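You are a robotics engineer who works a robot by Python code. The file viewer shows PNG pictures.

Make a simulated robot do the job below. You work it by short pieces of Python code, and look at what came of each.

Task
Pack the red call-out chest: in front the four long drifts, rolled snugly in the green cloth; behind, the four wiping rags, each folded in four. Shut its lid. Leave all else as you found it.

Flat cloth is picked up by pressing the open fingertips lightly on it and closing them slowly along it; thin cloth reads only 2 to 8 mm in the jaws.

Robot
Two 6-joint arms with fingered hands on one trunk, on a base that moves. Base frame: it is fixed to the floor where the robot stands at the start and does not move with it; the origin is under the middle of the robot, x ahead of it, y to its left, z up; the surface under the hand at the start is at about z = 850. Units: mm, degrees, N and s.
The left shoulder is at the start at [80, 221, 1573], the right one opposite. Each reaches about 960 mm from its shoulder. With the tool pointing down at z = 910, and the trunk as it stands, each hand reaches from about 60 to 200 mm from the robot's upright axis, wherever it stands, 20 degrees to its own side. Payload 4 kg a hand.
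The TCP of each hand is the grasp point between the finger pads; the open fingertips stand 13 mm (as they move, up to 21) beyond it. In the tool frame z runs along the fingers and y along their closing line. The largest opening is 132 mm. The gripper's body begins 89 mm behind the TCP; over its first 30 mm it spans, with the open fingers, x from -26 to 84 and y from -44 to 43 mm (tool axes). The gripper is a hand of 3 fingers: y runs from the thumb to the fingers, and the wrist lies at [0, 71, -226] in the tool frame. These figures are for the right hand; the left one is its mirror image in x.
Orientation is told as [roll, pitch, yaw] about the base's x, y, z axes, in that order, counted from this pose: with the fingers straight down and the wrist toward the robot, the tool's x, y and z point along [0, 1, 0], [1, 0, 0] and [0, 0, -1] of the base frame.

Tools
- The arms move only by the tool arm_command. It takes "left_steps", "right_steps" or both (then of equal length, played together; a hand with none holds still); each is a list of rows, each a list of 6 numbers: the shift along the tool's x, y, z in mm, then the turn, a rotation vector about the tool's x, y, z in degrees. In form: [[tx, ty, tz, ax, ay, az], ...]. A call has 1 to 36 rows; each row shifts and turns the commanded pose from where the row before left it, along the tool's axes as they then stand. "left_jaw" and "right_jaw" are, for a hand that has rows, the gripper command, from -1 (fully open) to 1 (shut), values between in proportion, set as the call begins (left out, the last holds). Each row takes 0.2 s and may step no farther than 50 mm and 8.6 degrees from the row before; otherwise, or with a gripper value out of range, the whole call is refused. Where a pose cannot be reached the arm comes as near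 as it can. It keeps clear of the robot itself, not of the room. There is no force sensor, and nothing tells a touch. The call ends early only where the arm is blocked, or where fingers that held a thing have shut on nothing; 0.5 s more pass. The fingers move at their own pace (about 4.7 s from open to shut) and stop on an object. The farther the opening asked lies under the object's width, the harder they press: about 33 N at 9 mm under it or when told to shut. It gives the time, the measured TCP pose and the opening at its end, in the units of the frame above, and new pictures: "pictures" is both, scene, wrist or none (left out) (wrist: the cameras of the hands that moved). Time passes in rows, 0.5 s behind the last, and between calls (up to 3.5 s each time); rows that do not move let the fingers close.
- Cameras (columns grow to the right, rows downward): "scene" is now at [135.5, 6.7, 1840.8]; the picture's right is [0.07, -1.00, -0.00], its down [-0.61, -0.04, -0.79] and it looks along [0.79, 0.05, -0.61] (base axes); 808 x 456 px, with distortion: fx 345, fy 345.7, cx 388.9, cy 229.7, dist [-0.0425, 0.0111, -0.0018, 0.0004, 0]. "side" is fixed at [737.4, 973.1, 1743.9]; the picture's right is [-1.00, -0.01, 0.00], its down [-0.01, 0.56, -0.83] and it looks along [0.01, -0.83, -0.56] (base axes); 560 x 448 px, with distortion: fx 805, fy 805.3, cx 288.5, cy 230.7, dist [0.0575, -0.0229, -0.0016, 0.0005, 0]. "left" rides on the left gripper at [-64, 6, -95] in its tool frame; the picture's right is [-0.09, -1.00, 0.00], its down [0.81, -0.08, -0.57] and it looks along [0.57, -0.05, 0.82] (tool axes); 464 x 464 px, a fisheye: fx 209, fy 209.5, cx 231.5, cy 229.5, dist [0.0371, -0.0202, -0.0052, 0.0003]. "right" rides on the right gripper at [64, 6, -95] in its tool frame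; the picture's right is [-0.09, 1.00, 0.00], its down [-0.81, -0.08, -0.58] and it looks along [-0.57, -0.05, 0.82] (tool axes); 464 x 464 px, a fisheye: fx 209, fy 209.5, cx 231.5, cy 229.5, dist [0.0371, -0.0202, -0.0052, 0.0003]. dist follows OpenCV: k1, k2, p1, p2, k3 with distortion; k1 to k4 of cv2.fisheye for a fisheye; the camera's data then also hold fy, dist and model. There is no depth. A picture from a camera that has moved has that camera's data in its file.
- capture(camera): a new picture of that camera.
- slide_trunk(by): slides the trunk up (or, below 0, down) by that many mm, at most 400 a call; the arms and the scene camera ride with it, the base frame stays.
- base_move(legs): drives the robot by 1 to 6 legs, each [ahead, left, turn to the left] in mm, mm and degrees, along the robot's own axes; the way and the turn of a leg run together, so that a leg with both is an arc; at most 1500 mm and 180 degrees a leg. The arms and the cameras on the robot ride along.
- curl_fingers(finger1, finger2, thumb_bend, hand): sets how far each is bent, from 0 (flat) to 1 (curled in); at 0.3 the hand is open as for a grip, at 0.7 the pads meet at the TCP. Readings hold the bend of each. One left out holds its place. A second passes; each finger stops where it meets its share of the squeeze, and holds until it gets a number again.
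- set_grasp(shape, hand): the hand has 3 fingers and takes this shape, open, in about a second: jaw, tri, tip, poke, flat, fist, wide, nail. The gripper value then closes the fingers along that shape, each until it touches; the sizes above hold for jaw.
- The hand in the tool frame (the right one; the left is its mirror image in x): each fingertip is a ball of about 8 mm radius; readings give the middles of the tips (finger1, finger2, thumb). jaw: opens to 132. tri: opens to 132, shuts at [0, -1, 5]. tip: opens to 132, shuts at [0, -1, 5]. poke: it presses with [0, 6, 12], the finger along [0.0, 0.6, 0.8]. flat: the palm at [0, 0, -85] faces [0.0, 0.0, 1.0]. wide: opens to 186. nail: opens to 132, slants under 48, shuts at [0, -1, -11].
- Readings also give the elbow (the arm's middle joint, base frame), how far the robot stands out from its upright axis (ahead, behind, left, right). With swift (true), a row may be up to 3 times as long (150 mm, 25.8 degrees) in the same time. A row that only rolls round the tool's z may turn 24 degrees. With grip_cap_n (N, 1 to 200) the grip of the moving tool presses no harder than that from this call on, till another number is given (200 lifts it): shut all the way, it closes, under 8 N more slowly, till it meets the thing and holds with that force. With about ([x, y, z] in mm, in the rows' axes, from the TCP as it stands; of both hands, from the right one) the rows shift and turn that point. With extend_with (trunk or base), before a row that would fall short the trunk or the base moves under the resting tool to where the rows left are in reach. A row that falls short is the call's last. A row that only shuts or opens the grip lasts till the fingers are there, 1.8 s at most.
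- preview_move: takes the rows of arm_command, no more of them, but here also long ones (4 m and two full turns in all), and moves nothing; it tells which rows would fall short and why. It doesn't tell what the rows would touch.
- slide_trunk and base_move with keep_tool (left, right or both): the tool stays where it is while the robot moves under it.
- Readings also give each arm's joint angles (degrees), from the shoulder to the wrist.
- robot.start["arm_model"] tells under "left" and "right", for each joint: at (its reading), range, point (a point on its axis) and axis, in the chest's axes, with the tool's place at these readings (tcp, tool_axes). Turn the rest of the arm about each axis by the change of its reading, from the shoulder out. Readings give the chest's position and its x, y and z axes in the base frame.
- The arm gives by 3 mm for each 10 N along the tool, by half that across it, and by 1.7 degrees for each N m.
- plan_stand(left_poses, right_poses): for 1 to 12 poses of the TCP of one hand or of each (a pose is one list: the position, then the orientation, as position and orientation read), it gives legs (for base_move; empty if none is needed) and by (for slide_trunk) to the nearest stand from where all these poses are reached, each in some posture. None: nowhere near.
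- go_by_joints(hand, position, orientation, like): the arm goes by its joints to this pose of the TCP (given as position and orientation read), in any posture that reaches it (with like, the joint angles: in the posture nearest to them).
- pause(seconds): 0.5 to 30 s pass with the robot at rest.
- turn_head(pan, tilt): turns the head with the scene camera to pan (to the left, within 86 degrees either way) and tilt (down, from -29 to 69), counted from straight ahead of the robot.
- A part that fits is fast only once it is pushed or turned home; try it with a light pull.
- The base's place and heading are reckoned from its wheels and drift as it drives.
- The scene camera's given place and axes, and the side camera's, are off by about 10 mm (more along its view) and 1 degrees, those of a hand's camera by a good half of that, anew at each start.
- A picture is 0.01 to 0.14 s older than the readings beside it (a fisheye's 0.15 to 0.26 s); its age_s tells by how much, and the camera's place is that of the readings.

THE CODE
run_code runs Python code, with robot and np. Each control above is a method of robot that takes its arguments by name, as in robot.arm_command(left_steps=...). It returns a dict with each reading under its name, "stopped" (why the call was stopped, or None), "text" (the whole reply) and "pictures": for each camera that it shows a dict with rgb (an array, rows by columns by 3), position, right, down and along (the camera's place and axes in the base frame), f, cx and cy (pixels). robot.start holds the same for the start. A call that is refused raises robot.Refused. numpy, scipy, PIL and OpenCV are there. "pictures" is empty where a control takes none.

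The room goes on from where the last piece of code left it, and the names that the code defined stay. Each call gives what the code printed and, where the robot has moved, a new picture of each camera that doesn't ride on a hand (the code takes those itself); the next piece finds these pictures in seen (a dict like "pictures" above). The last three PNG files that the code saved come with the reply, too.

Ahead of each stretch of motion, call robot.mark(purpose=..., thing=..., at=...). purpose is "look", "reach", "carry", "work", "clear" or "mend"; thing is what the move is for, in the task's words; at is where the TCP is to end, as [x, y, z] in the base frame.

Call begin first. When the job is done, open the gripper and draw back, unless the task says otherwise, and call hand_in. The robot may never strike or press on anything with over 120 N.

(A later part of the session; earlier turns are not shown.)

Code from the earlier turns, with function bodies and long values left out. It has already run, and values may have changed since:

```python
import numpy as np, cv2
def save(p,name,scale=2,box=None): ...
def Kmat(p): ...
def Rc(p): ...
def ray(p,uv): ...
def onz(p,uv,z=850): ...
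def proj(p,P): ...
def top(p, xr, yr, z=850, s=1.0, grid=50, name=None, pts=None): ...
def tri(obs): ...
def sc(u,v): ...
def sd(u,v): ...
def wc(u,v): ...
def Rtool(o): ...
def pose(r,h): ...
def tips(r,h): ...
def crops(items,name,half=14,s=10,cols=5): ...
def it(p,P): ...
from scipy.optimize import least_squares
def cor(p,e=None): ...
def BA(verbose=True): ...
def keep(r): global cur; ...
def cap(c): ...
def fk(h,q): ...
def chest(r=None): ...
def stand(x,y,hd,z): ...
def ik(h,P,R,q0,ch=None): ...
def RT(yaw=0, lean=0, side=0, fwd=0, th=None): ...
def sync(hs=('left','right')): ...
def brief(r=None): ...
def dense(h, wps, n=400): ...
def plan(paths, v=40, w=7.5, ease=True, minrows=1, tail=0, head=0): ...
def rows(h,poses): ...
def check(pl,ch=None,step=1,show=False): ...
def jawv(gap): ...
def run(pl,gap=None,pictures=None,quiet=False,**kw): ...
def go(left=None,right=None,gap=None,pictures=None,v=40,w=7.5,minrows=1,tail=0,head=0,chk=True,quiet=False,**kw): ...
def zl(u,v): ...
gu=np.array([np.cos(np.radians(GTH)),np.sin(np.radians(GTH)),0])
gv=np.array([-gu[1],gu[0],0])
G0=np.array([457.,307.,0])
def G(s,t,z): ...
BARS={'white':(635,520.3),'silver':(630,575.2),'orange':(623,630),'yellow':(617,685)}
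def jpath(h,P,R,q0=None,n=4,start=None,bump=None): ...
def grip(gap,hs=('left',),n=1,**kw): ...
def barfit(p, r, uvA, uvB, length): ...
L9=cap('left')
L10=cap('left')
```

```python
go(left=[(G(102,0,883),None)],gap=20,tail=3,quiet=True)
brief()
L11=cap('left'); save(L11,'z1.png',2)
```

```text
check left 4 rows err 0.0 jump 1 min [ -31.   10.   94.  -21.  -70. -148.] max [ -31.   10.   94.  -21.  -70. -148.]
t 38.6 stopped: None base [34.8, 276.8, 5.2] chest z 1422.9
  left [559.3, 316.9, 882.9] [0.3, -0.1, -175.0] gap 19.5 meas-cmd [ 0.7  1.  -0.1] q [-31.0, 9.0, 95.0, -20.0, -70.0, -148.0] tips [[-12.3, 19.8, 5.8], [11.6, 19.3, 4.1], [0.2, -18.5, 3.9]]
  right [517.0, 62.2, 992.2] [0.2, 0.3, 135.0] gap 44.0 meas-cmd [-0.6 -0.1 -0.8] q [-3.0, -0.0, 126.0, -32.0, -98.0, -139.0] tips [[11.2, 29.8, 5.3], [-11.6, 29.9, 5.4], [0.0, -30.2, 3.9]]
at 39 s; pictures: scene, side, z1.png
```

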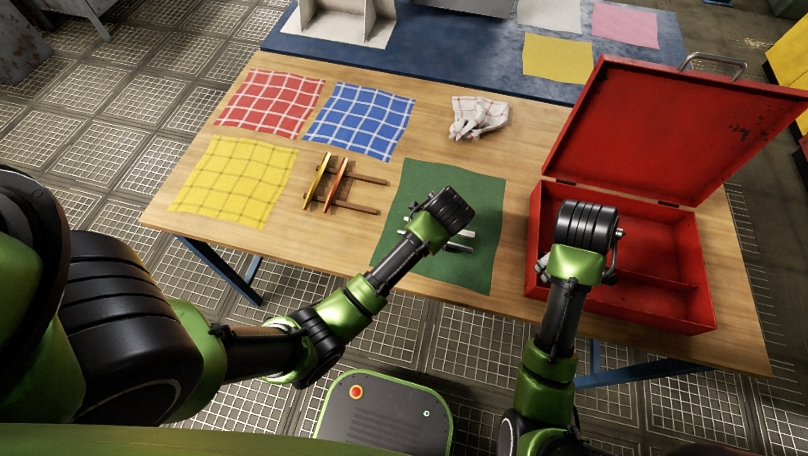

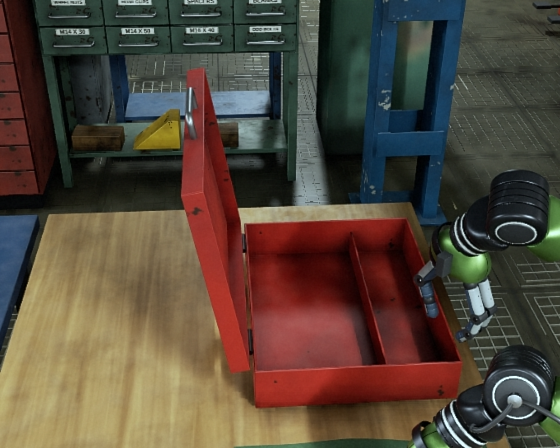

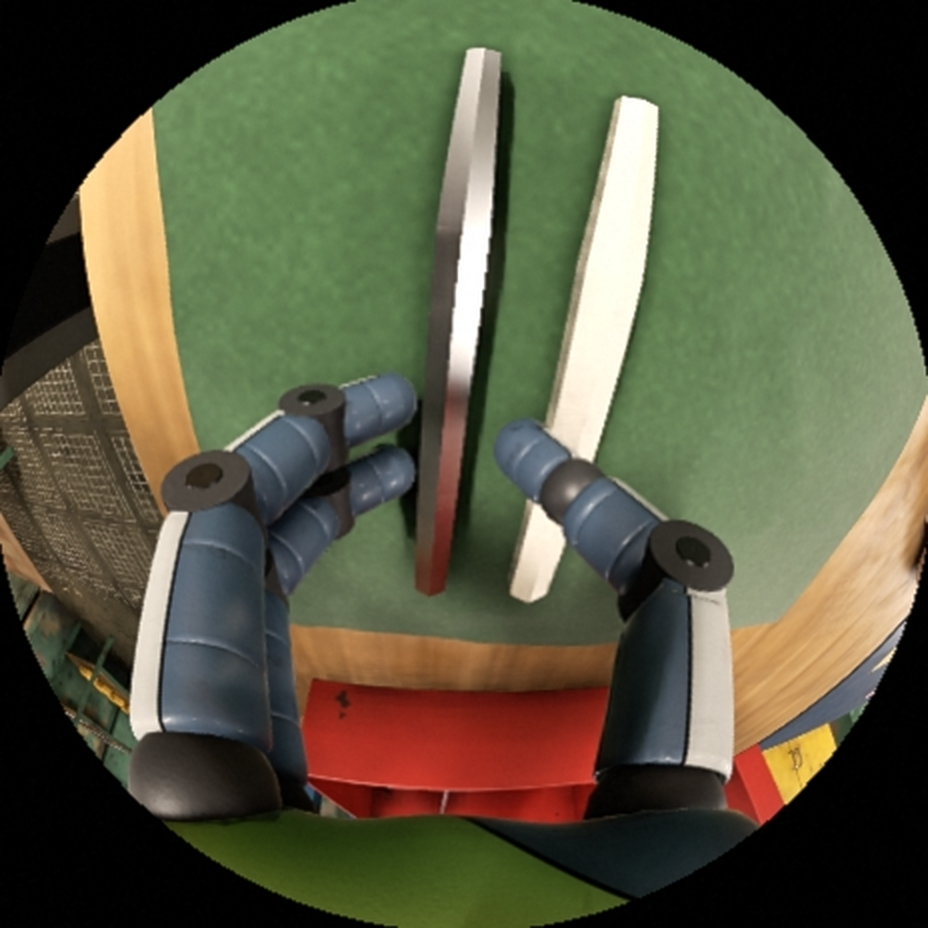

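```python
robot.mark(purpose='reach',thing='orange drift',at=[623,630,873])
go(left=[(G(103,10,905),None),(G(115,90,930),RT(-158,th=5)),((615,570,930),RT(-100,th=6.6)),((623,630,902),RT(-90,th=6.6))],gap=28,quiet=True)
L12=cap('left'); S4=cap('scene')
top(cor(S4),(380,880),(100,750),862,2,50,'z3.png',pts=[G(119,0,0),G(119,96,0),G(119,-96,0)])
def toG(P): P=np.array(P,float); return np.stack([(P-G0)@gu,(P-G0)@gv,P[...,2]],-1)
for n,a,b,ln in(('silver',wc(483,52),wc(430,588),200),('white',wc(638,102),wc(527,594),192)):
    z=least_squares(lambda z:np.linalg.norm(np.diff(onz(cor(L11),[a,b],z[0]),axis=0))-ln,[862.]).x[0]
    print(n,toG(onz(cor(L11),[a,b],z)).round(1))
save(L12,'z1.png',1.6); top(cor(L12),(480,780),(460,730),870,3,20,'z2.png',pts=list(BARS.values()))
```

```text
check left 15 rows err 0.0 jump 5 min [ -30.   10.   74.  -41. -101. -150.] max [  1.  26. 103. -20. -73. -96.]
silver [[ 99.1 107.2 858.3]
 [ 97.2 -92.8 858.3]]
white [[140.6 100.7 860. ]
 [142.3 -91.3 860. ]]
at 42 s; pictures: scene, side, z3.png, z1.png, z2.png
```

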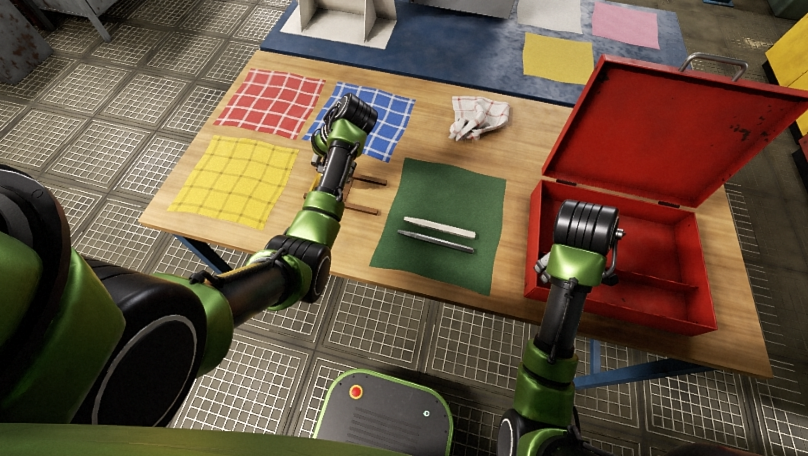

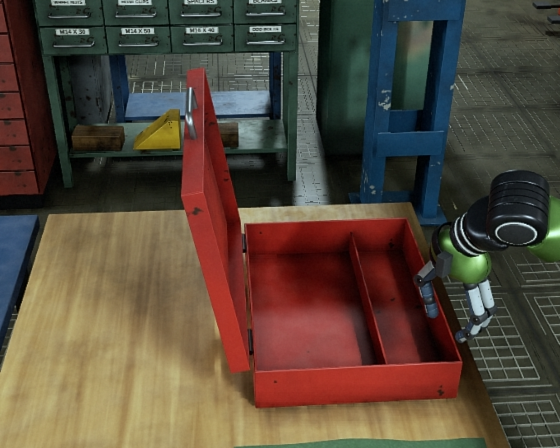

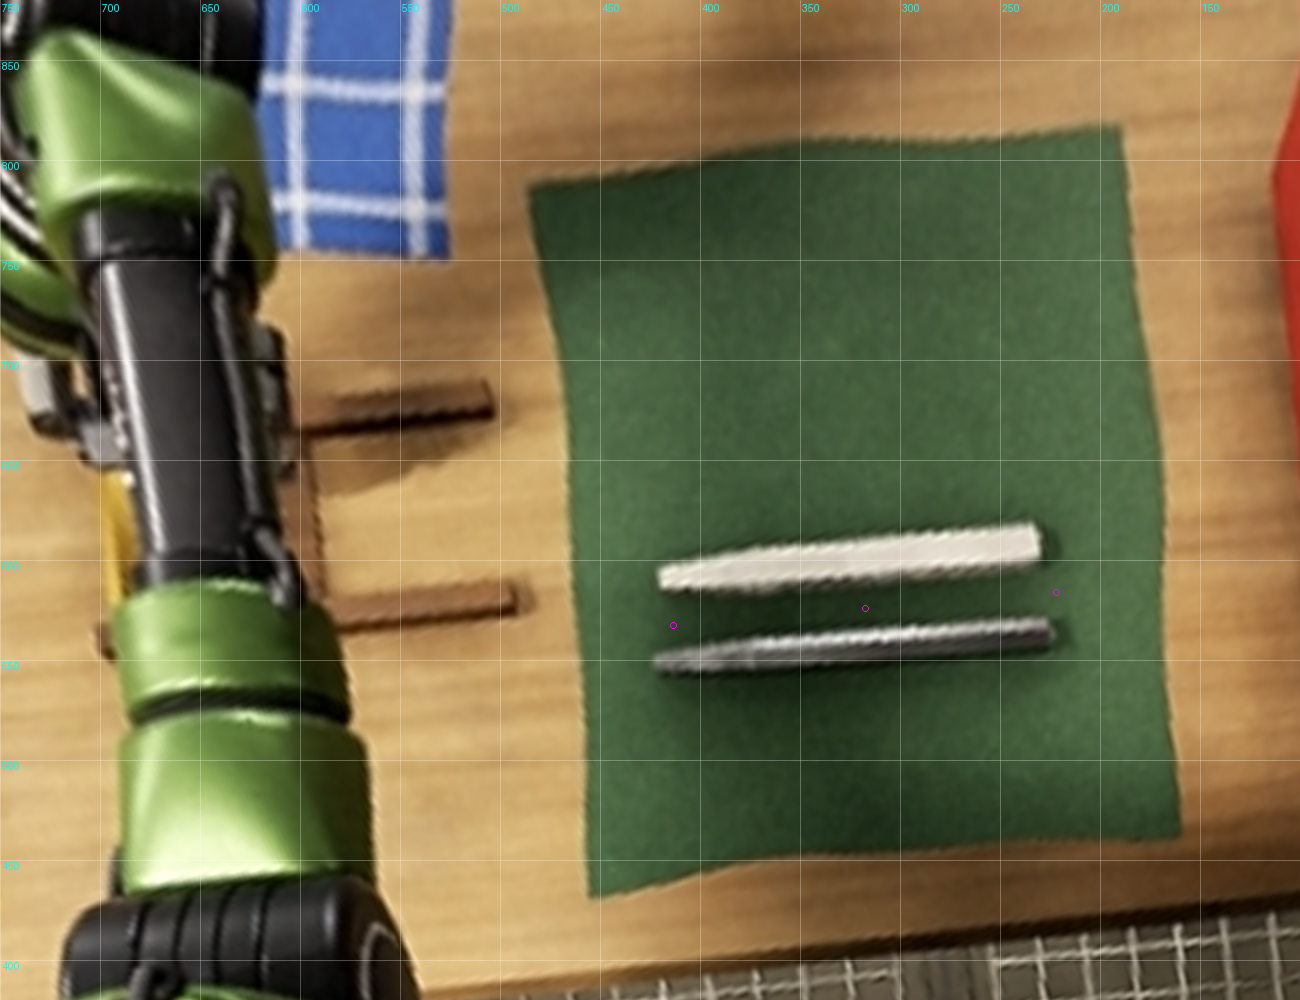

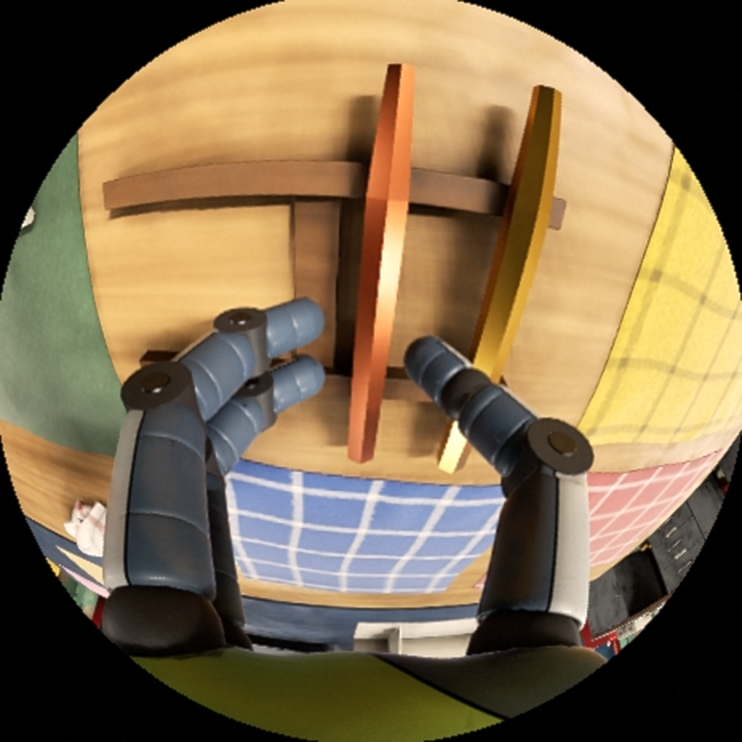

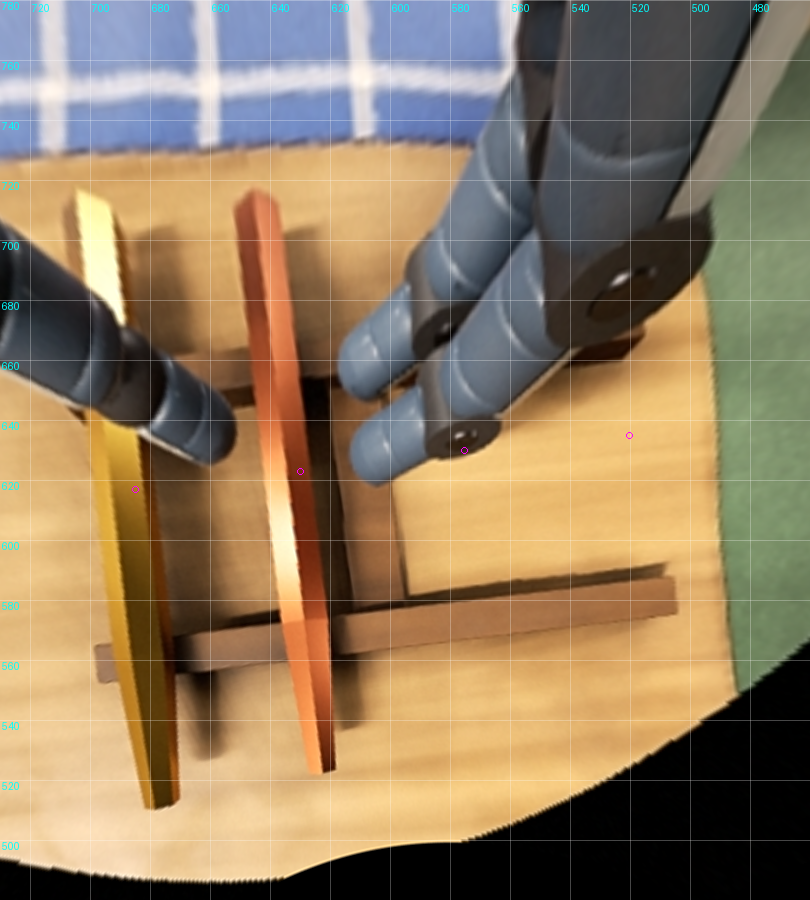

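```python
brief()
L12=cap('left'); print(toG(onz(cor(L12),[[250,42]],870)), onz(cor(L12),[[401/1.6,67/1.6],[361/1.6,459/1.6]],870).round(1))
top(cor(L12),(480,780),(460,730),870,3,20,'z2.png',pts=list(BARS.values()))
go(left=[((623,630.5,874),None)],v=18,quiet=True); brief()
grip(6,grip_cap_n=18)
L9=cap('left'); save(L9,'z1.png',1.6)
```

```text
t 42.1 stopped: None base [34.8, 276.8, 5.1] chest z 1422.9
  left [623.7, 630.7, 902.1] [0.0, -0.3, -83.6] gap 26.7 meas-cmd [0.7 0.7 0.1] q [1.0, 26.0, 76.0, -40.0, -99.0, -97.0] tips [[-11.7, 22.3, 5.6], [12.1, 21.8, 5.4], [-0.5, -22.6, 3.4]]
  right [517.1, 63.0, 992.5] [0.3, 0.3, 135.0] gap 44.0 meas-cmd [-0.5  0.7 -0.5] q [-3.0, -0.0, 126.0, -32.0, -98.0, -139.0] tips [[11.2, 29.8, 5.3], [-11.6, 29.9, 5.4], [0.0, -30.2, 3.9]]
[[ 94.08726104 308.30566961 870.        ]] [[523.7 622.6 870. ]
 [712.7 645.6 870. ]]
 check left 2 rows err 0.0 jump 4 min [  1.  26.  69. -40. -97. -95.] max [  1.  26.  72. -40. -95. -93.]
t 43.1 stopped: None base [34.8, 276.8, 5.2] chest z 1422.9
  left [623.6, 631.5, 873.9] [0.0, -0.2, -83.6] gap 26.7 meas-cmd [ 0.6  1.  -0.1] q [1.0, 26.0, 71.0, -40.0, -95.0, -94.0] tips [[-11.7, 22.3, 5.6], [12.1, 21.8, 5.4], [-0.5, -22.6, 3.4]]
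  right [517.0, 62.8, 992.6] [0.3, 0.3, 135.0] gap 44.0 meas-cmd [-0.6  0.5 -0.4] q [-3.0, -0.0, 126.0, -32.0, -98.0, -139.0] tips [[11.2, 29.8, 5.3], [-11.6, 29.9, 5.4], [0.0, -30.2, 3.9]]
t 44.4 stopped: None base [34.8, 276.8, 5.2] chest z 1422.9
  left [623.5, 631.5, 873.1] [0.0, -0.2, -83.6] gap 18.3 meas-cmd [ 0.5  1.  -0.9] q [1.0, 25.0, 71.0, -40.0, -95.0, -94.0] tips [[-11.3, 14.2, 3.9], [12.0, 13.8, 4.1], [-0.4, -15.7, 1.7]]
  right [517.1, 63.0, 992.6] [0.3, 0.3, 135.0] gap 44.0 meas-cmd [-0.5  0.7 -0.4] q [-3.0, -0.0, 126.0, -32.0, -98.0, -139.0] tips [[11.2, 29.8, 5.3], [-11.6, 29.9, 5.4], [0.0, -30.2, 3.9]]
at 44 s; pictures: scene, side, z2.png, z1.png
```

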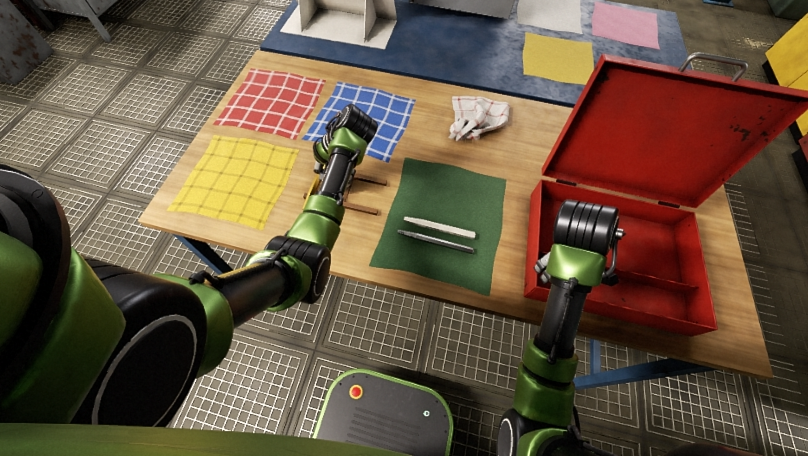

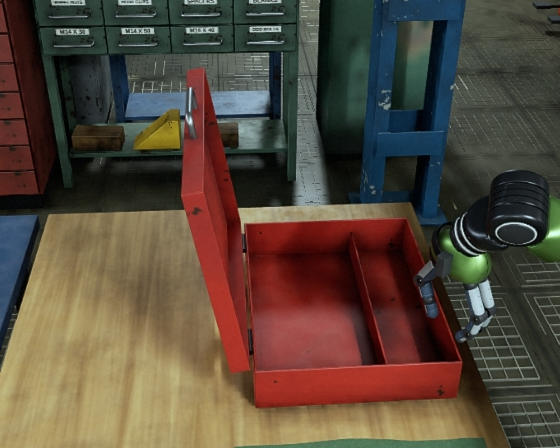

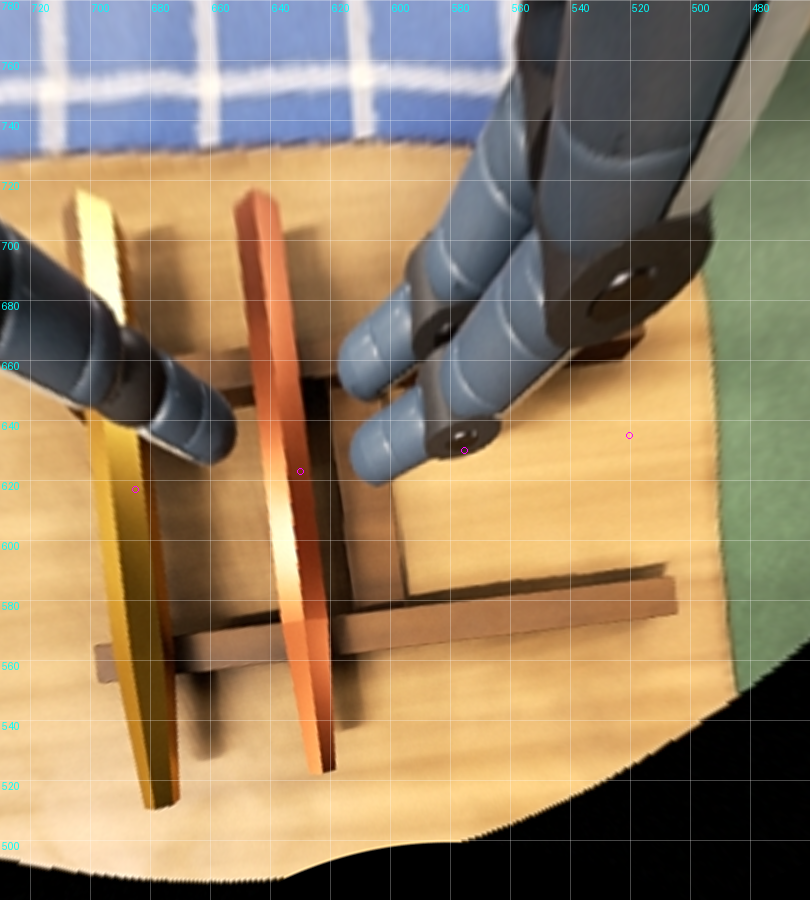

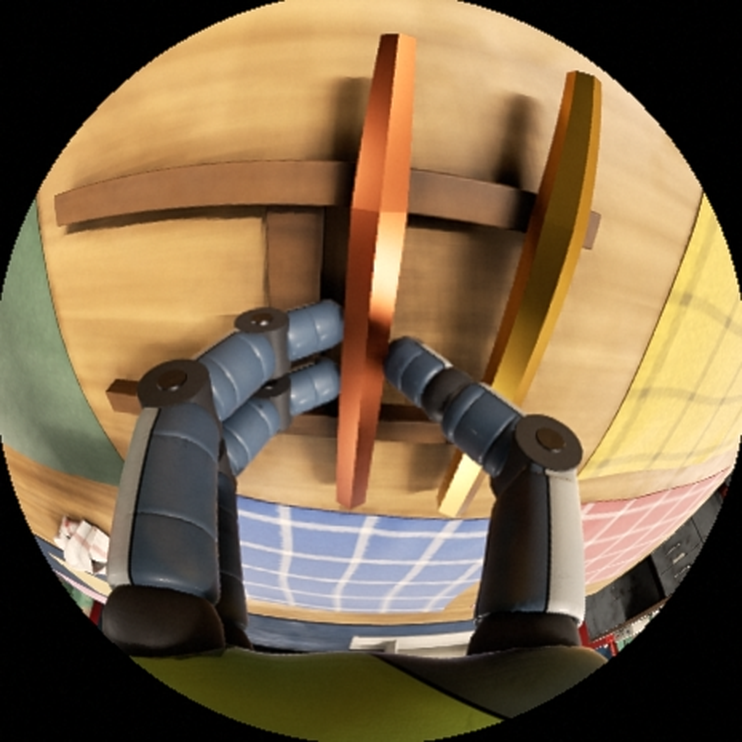

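```python
robot.mark(purpose='carry',thing='orange drift',at=G(113.5,0,881).tolist())
r=go(left=[((623,628,900),None),((610,520,922),RT(-112,th=5)),(G(114,35,912),RT(-171,th=5)),(G(113.5,0,881),RT(-180,th=5))],v=35,w=6.5)
if not r['stopped'] and r['left_finger_gap']>8:
    L10=cap('left')
    robot.mark(purpose='clear',thing='orange drift',at=G(113.5,0,881).tolist())
    grip(24,n=2)
    L11=cap('left'); save(L10,'z1.png',1.6); save(L11,'z2.png',1.6)
```

```text
check left 16 rows err 0.0 jump 5 min [ -30.   10.   73.  -40.  -97. -148.] max [  1.  26.  99. -20. -69. -95.]
t 48.2 stopped: None base [34.8, 276.8, 5.2] chest z 1422.9
  left [569.9, 317.1, 880.8] [0.0, -0.2, -175.0] gap 17.2 meas-cmd [-0.2  0.2 -0.2] q [-31.0, 11.0, 93.0, -20.0, -69.0, -148.0] tips [[-11.3, 14.2, 3.9], [12.0, 13.8, 4.1], [0.3, -13.8, 3.2]]
  right [517.1, 62.2, 992.4] [0.2, 0.3, 135.0] gap 44.0 meas-cmd [-0.5 -0.1 -0.6] q [-3.0, -0.0, 126.0, -32.0, -98.0, -139.0] tips [[11.2, 29.8, 5.3], [-11.6, 29.9, 5.4], [0.0, -30.2, 3.9]]
t 49.3 stopped: None base [34.8, 276.8, 5.2] chest z 1422.9
  left [570.3, 317.2, 880.4] [0.1, -0.2, -174.9] gap 23.7 meas-cmd [ 0.2  0.3 -0.6] q [-30.0, 11.0, 93.0, -20.0, -69.0, -148.0] tips [[-11.6, 19.0, 5.3], [11.8, 19.3, 5.3], [0.0, -19.9, 3.9]]
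  right [517.1, 62.2, 992.2] [0.2, 0.3, 135.0] gap 44.0 meas-cmd [-0.5 -0.1 -0.8] q [-3.0, -0.0, 126.0, -32.0, -98.0, -139.0] tips [[11.2, 29.8, 5.3], [-11.6, 29.9, 5.4], [0.0, -30.2, 3.9]]
at 49 s; pictures: scene, side, z1.png, z2.png
```

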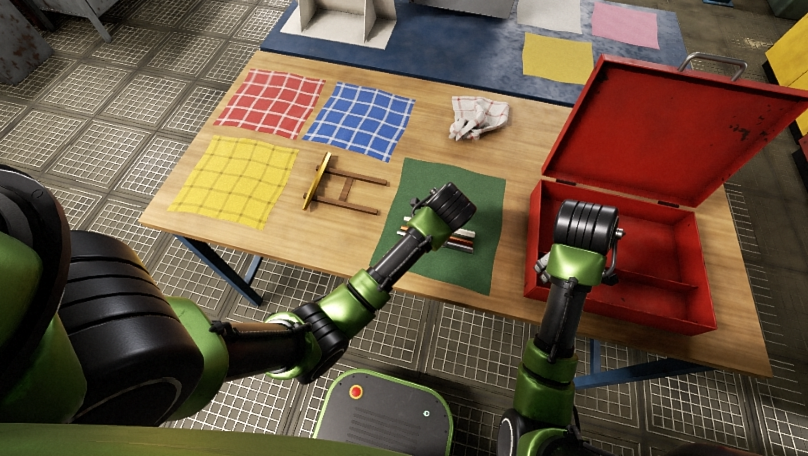

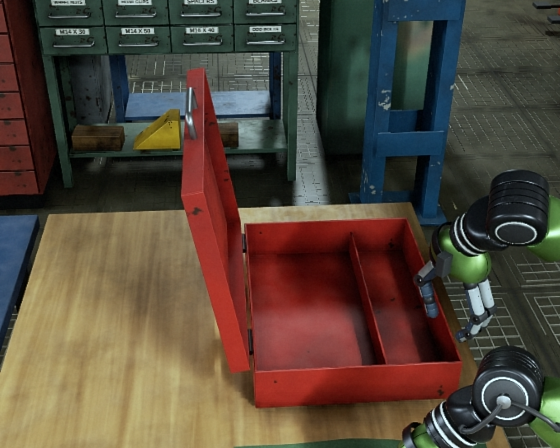

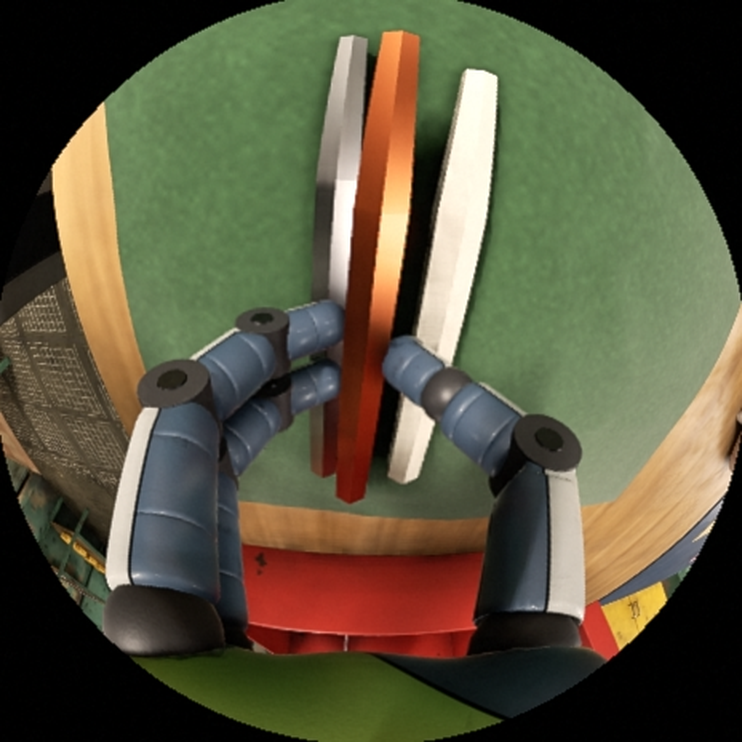

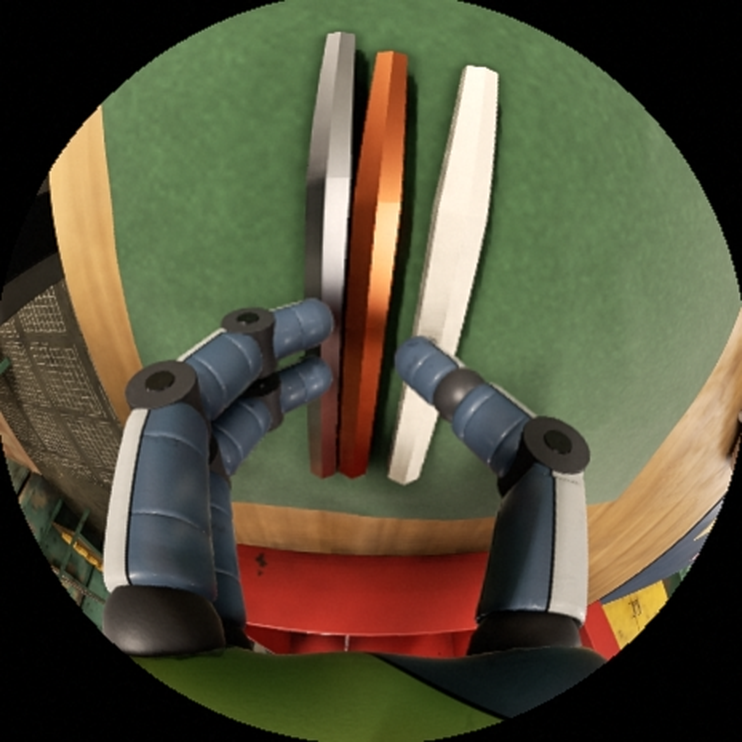

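```python
robot.mark(purpose='reach',thing='yellow drift',at=[617,687,874])
go(left=[(G(114,10,905),None),(G(118,100,930),RT(-158,th=5)),((610,620,930),RT(-100,th=6.6)),((617,687,902),RT(-90,th=6.6))],gap=28,quiet=True)
brief()
L12=cap('left'); top(cor(L12),(480,780),(560,780),870,3,20,'z2.png',pts=[(617,687)])
```

```text
check left 15 rows err 0.0 jump 6 min [ -30.   10.   73.  -40.  -97. -150.] max [   7.   27.  103.  -19.  -72. -100.]
t 52.9 stopped: None base [34.8, 276.8, 5.2] chest z 1422.9
  left [617.6, 688.0, 901.5] [0.0, 0.0, -83.6] gap 29.3 meas-cmd [ 0.6  1.  -0.5] q [7.0, 26.0, 75.0, -40.0, -94.0, -101.0] tips [[-12.6, 21.9, 5.3], [12.2, 21.6, 5.3], [0.3, -23.3, 4.6]]
  right [517.0, 62.8, 992.5] [0.3, 0.3, 135.0] gap 44.0 meas-cmd [-0.6  0.5 -0.5] q [-3.0, -0.0, 126.0, -32.0, -98.0, -139.0] tips [[11.2, 29.8, 5.3], [-11.6, 29.9, 5.4], [0.0, -30.2, 3.9]]
at 53 s; pictures: scene, side, z2.png
```

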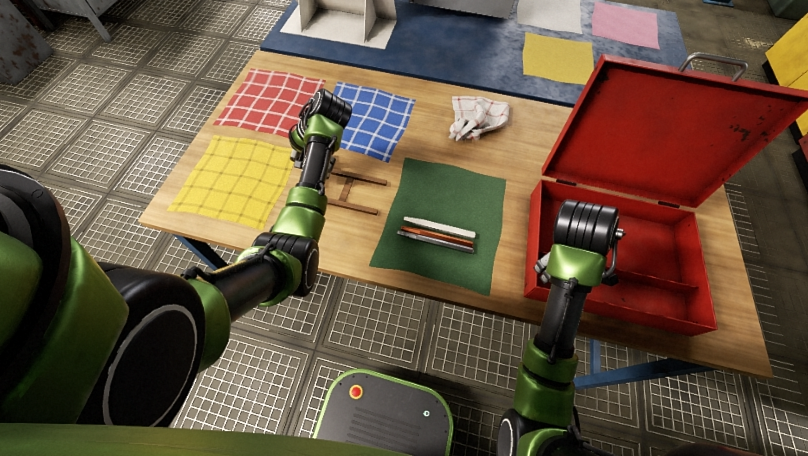

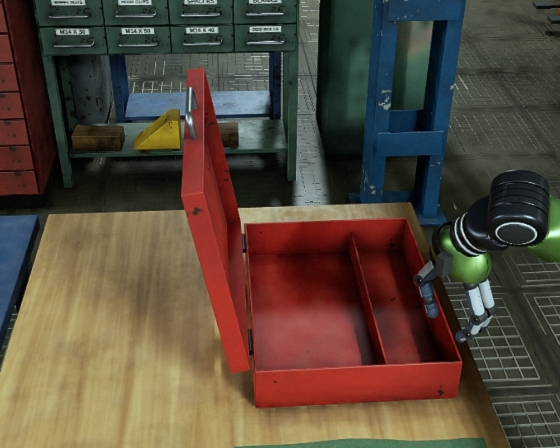

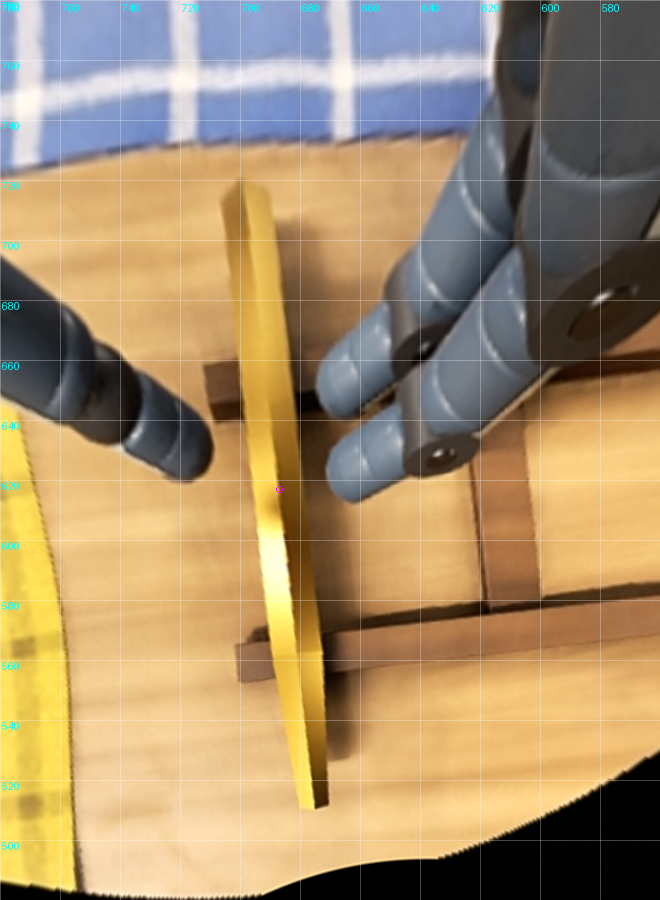

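```python
go(left=[((616,687,874.5),None)],v=18,quiet=True)
r=grip(7,grip_cap_n=18)
if r['left_finger_gap']>12:
    robot.mark(purpose='carry',thing='yellow drift',at=G(125.5,0,883).tolist())
    r=go(left=[((616,683,900),None),((608,550,922),RT(-112,th=5)),(G(126,35,912),RT(-171,th=5)),(G(125.5,0,883),RT(-180,th=5))],v=35,w=6.5)
    if not r['stopped'] and r['left_finger_gap']>8:
        L10=cap('left')
        robot.mark(purpose='clear',thing='yellow drift',at=G(125.5,0,883).tolist())
        grip(24,n=2)
        L11=cap('left'); save(L10,'z1.png',1.6); save(L11,'z2.png',1.6)
```

```text
check left 2 rows err 0.0 jump 4 min [  7.  27.  69. -40. -93. -99.] max [  7.  27.  71. -40. -91. -98.]
t 55.3 stopped: None base [34.8, 276.8, 5.2] chest z 1422.9
  left [617.1, 687.8, 873.1] [0.0, 0.0, -83.6] gap 18.5 meas-cmd [ 1.1  0.8 -1.4] q [7.0, 26.0, 70.0, -40.0, -91.0, -98.0] tips [[-12.1, 15.8, 4.2], [11.5, 16.6, 4.9], [-0.3, -14.2, 2.8]]
  right [517.1, 63.0, 992.6] [0.3, 0.3, 135.0] gap 44.0 meas-cmd [-0.5  0.7 -0.4] q [-3.0, -0.0, 126.0, -32.0, -98.0, -139.0] tips [[11.2, 29.8, 5.3], [-11.6, 29.9, 5.4], [0.0, -30.2, 3.9]]
 check left 17 rows err 0.0 jump 5 min [ -30.   12.   72.  -40.  -95. -149.] max [   7.   26.   97.  -20.  -68. -100.]
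t 59.1 stopped: None base [34.8, 276.8, 5.2] chest z 1422.9
  left [582.7, 318.3, 883.0] [0.1, -0.1, -175.2] gap 18.2 meas-cmd [0.7 0.4 0. ] q [-30.0, 12.0, 91.0, -20.0, -69.0, -149.0] tips [[-12.1, 15.8, 4.2], [11.6, 14.4, 4.1], [-0.3, -14.2, 2.8]]
  right [517.3, 62.1, 992.3] [0.2, 0.3, 135.0] gap 44.0 meas-cmd [-0.3 -0.2 -0.7] q [-3.0, -0.0, 126.0, -32.0, -98.0, -139.0] tips [[11.2, 29.8, 5.3], [-11.6, 29.9, 5.4], [0.0, -30.2, 3.9]]
t 60.4 stopped: None base [34.8, 276.8, 5.2] chest z 1422.9
  left [582.4, 317.8, 882.6] [0.3, -0.1, -175.1] gap 24.4 meas-cmd [ 0.4 -0.1 -0.4] q [-30.0, 12.0, 91.0, -20.0, -69.0, -149.0] tips [[-12.6, 18.6, 4.6], [12.3, 19.7, 4.6], [0.5, -20.8, 3.8]]
  right [517.0, 62.2, 992.3] [0.2, 0.3, 135.0] gap 44.0 meas-cmd [-0.6 -0.1 -0.7] q [-3.0, -0.0, 126.0, -32.0, -98.0, -139.0] tips [[11.2, 29.8, 5.3], [-11.6, 29.9, 5.4], [0.0, -30.2, 3.9]]
at 60 s; pictures: scene, side, z1.png, z2.png
```

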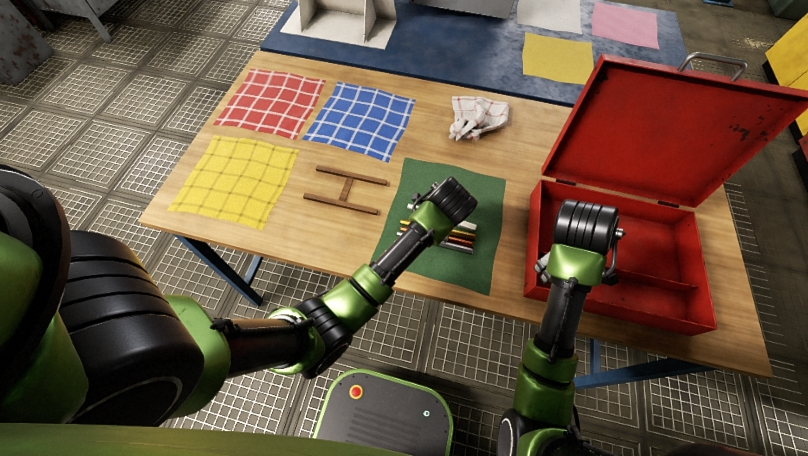

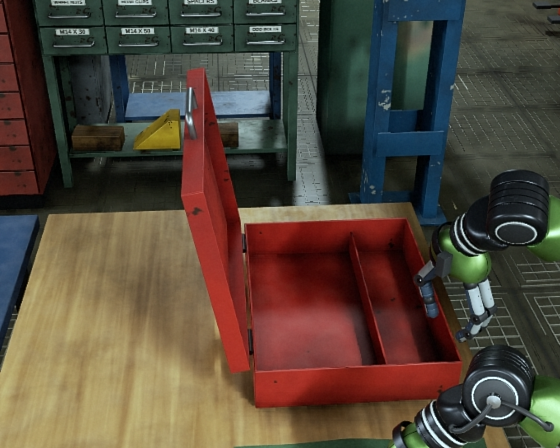

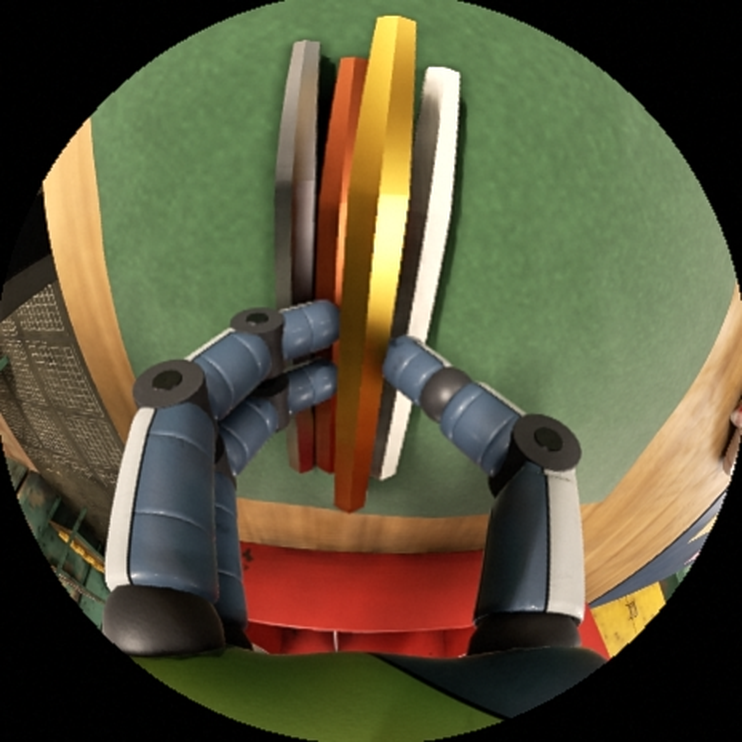

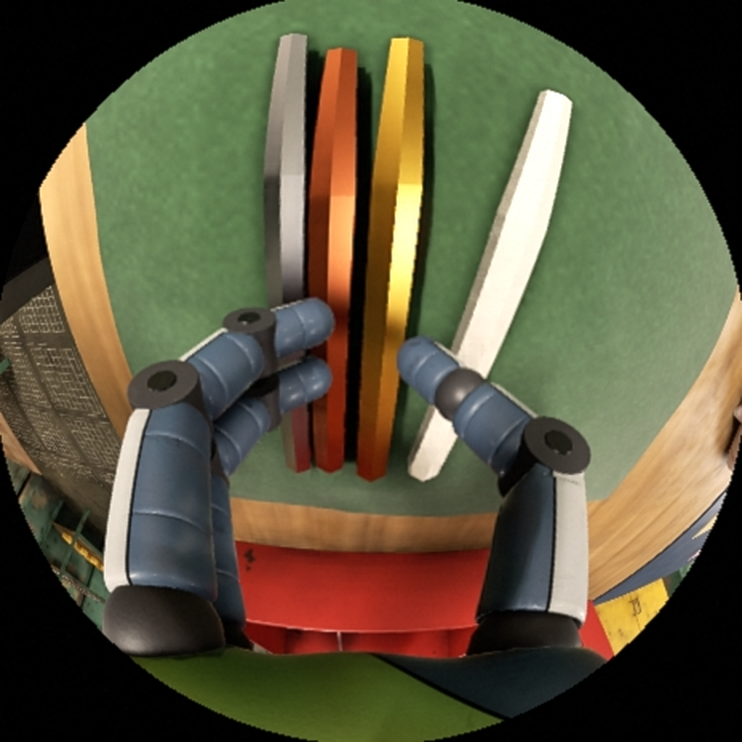

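```python
def w16(u,v): return np.array([(u+.5)/1.6-.5,(v+.5)/1.6-.5])
L11=cap('left')
for n,a,b,z in(('silver',w16(293,37),w16(298,468),858.5),('orange',w16(342,51),w16(328,470),859.5),('yellow',w16(406,42),w16(372,476),860),('white',w16(555,95),w16(422,473),861)):
    print(n,toG(onz(cor(L11),[a,b],z)).round(1))
top(cor(L11),(480,700),(180,460),860,3.5,20,'z2.png')
```

```text
silver [[ 92.6 107.2 858.5]
 [ 93.4 -94.5 858.5]]
orange [[109.2 101.  859.5]
 [111.1 -92.6 859.5]]
yellow [[128.7 106.2 860. ]
 [136.5 -94.8 860. ]]
white [[180.6 100.  861. ]
 [164.7 -88.6 861. ]]
at 60 s; pictures: z2.png
```

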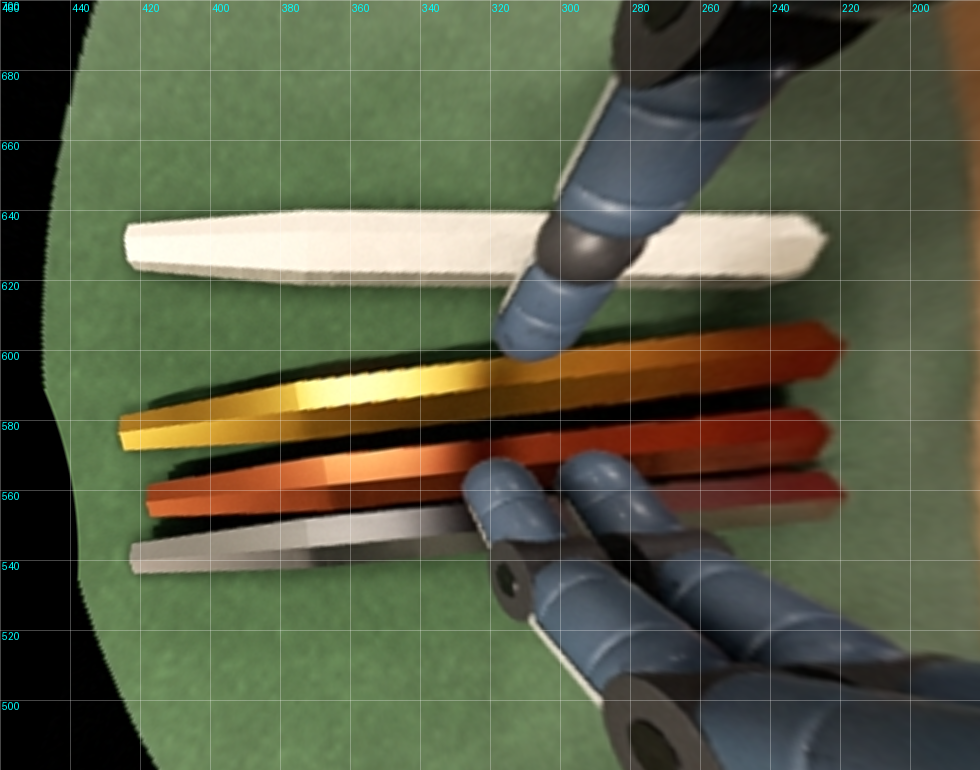

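```python
robot.mark(purpose='reach',thing='white drift',at=G(172.5,2,866).tolist())
go(left=[(G(140,0,890),None),(G(172,2,886),RT(-180,th=1)),(G(172.5,2,876),None)],v=14,gap=25,quiet=True)
go(left=[(G(172.5,2,866),None)],v=3,quiet=True); brief()
L12=cap('left'); save(L12,'z1.png',1.6)
```

```text
check left 6 rows err 0.0 jump 3 min [ -29.   14.   81.  -20.  -69. -156.] max [ -26.   19.   90.  -16.  -63. -149.]
 check left 5 rows err 0.0 jump 1 min [ -26.   19.   79.  -16.  -63. -155.] max [ -26.   19.   80.  -16.  -61. -155.]
t 63.9 stopped: None base [34.8, 276.8, 5.2] chest z 1422.9
  left [629.6, 324.1, 867.1] [0.1, -0.2, -179.3] gap 25.3 meas-cmd [0.9 0.1 1.1] q [-26.0, 18.0, 80.0, -16.0, -62.0, -155.0] tips [[-11.6, 19.5, 4.7], [11.9, 19.1, 5.2], [0.5, -20.8, 3.8]]
  right [517.0, 62.1, 992.3] [0.2, 0.3, 135.0] gap 44.0 meas-cmd [-0.6 -0.2 -0.7] q [-3.0, -0.0, 126.0, -32.0, -98.0, -139.0] tips [[11.2, 29.8, 5.3], [-11.6, 29.9, 5.4], [0.0, -30.2, 3.9]]
at 64 s; pictures: scene, side, z1.png
```

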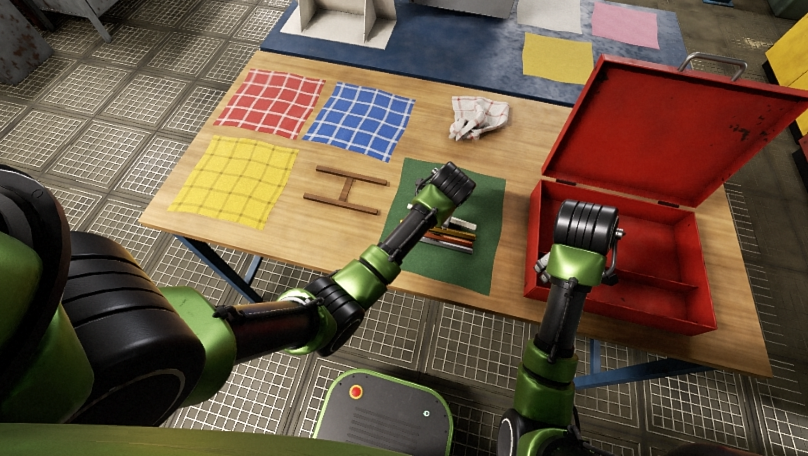

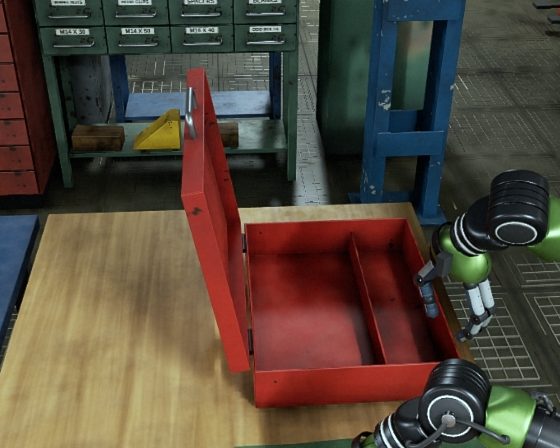

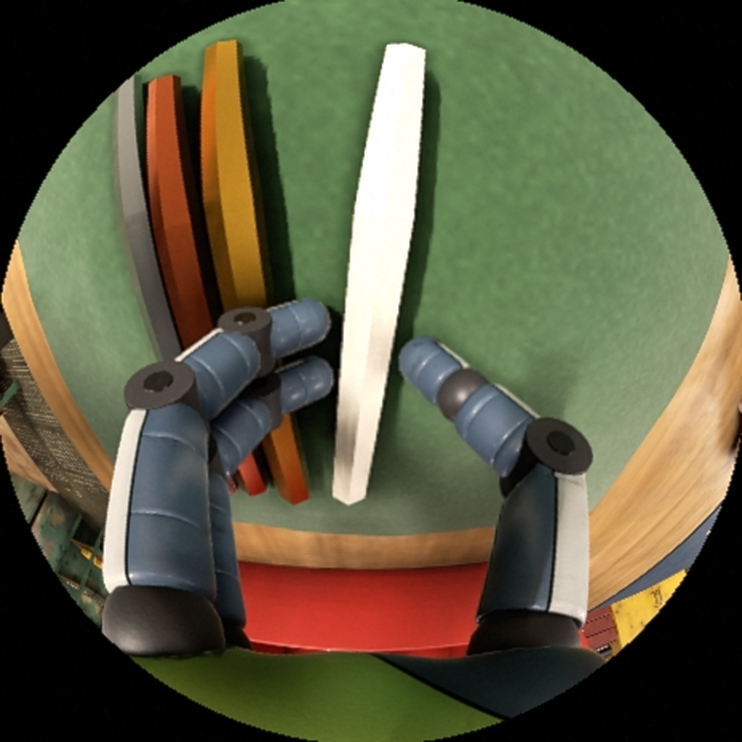

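```python
r=grip(8,grip_cap_n=18)
robot.mark(purpose='carry',thing='white drift',at=G(118,0,886).tolist())
go(left=[(G(169,2,868),RT(-180,th=3)),(G(157,1,867),RT(-180,th=5))],v=3,quiet=True); brief()
L12=cap('left'); save(L12,'z1.png',1.6); top(cor(L12),(480,700),(180,460),860,3.5,20,'z2.png')
```

```text
t 64.9 stopped: None base [34.8, 276.8, 5.2] chest z 1422.9
  left [628.9, 324.3, 865.7] [0.0, -0.2, -179.3] gap 16.2 meas-cmd [ 0.2  0.3 -0.3] q [-26.0, 18.0, 80.0, -16.0, -62.0, -155.0] tips [[-11.4, 14.0, 4.5], [12.7, 13.3, 4.5], [0.3, -15.1, 3.9]]
  right [517.0, 62.2, 992.3] [0.2, 0.3, 135.0] gap 44.0 meas-cmd [-0.6 -0.1 -0.7] q [-3.0, -0.0, 126.0, -32.0, -98.0, -139.0] tips [[11.2, 29.8, 5.3], [-11.6, 29.9, 5.4], [0.0, -30.2, 3.9]]
 check left 7 rows err 0.0 jump 2 min [ -28.   17.   79.  -19.  -64. -154.] max [ -26.   19.   82.  -16.  -62. -149.]
t 66.6 stopped: None base [34.9, 276.8, 5.1] chest z 1422.9
  left [615.0, 322.1, 867.8] [-0.2, 0.0, -175.4] gap 15.0 meas-cmd [1.7 0.4 0.8] q [-28.0, 17.0, 83.0, -19.0, -64.0, -150.0] tips [[-12.1, 12.9, 4.2], [12.3, 11.5, 5.5], [-0.2, -17.1, 2.9]]
  right [517.1, 62.1, 992.3] [0.2, 0.3, 135.0] gap 44.0 meas-cmd [-0.5 -0.2 -0.7] q [-3.0, -0.0, 126.0, -32.0, -98.0, -139.0] tips [[11.2, 29.8, 5.3], [-11.6, 29.9, 5.4], [0.0, -30.2, 3.9]]
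at 67 s; pictures: scene, side, z1.png, z2.png
```

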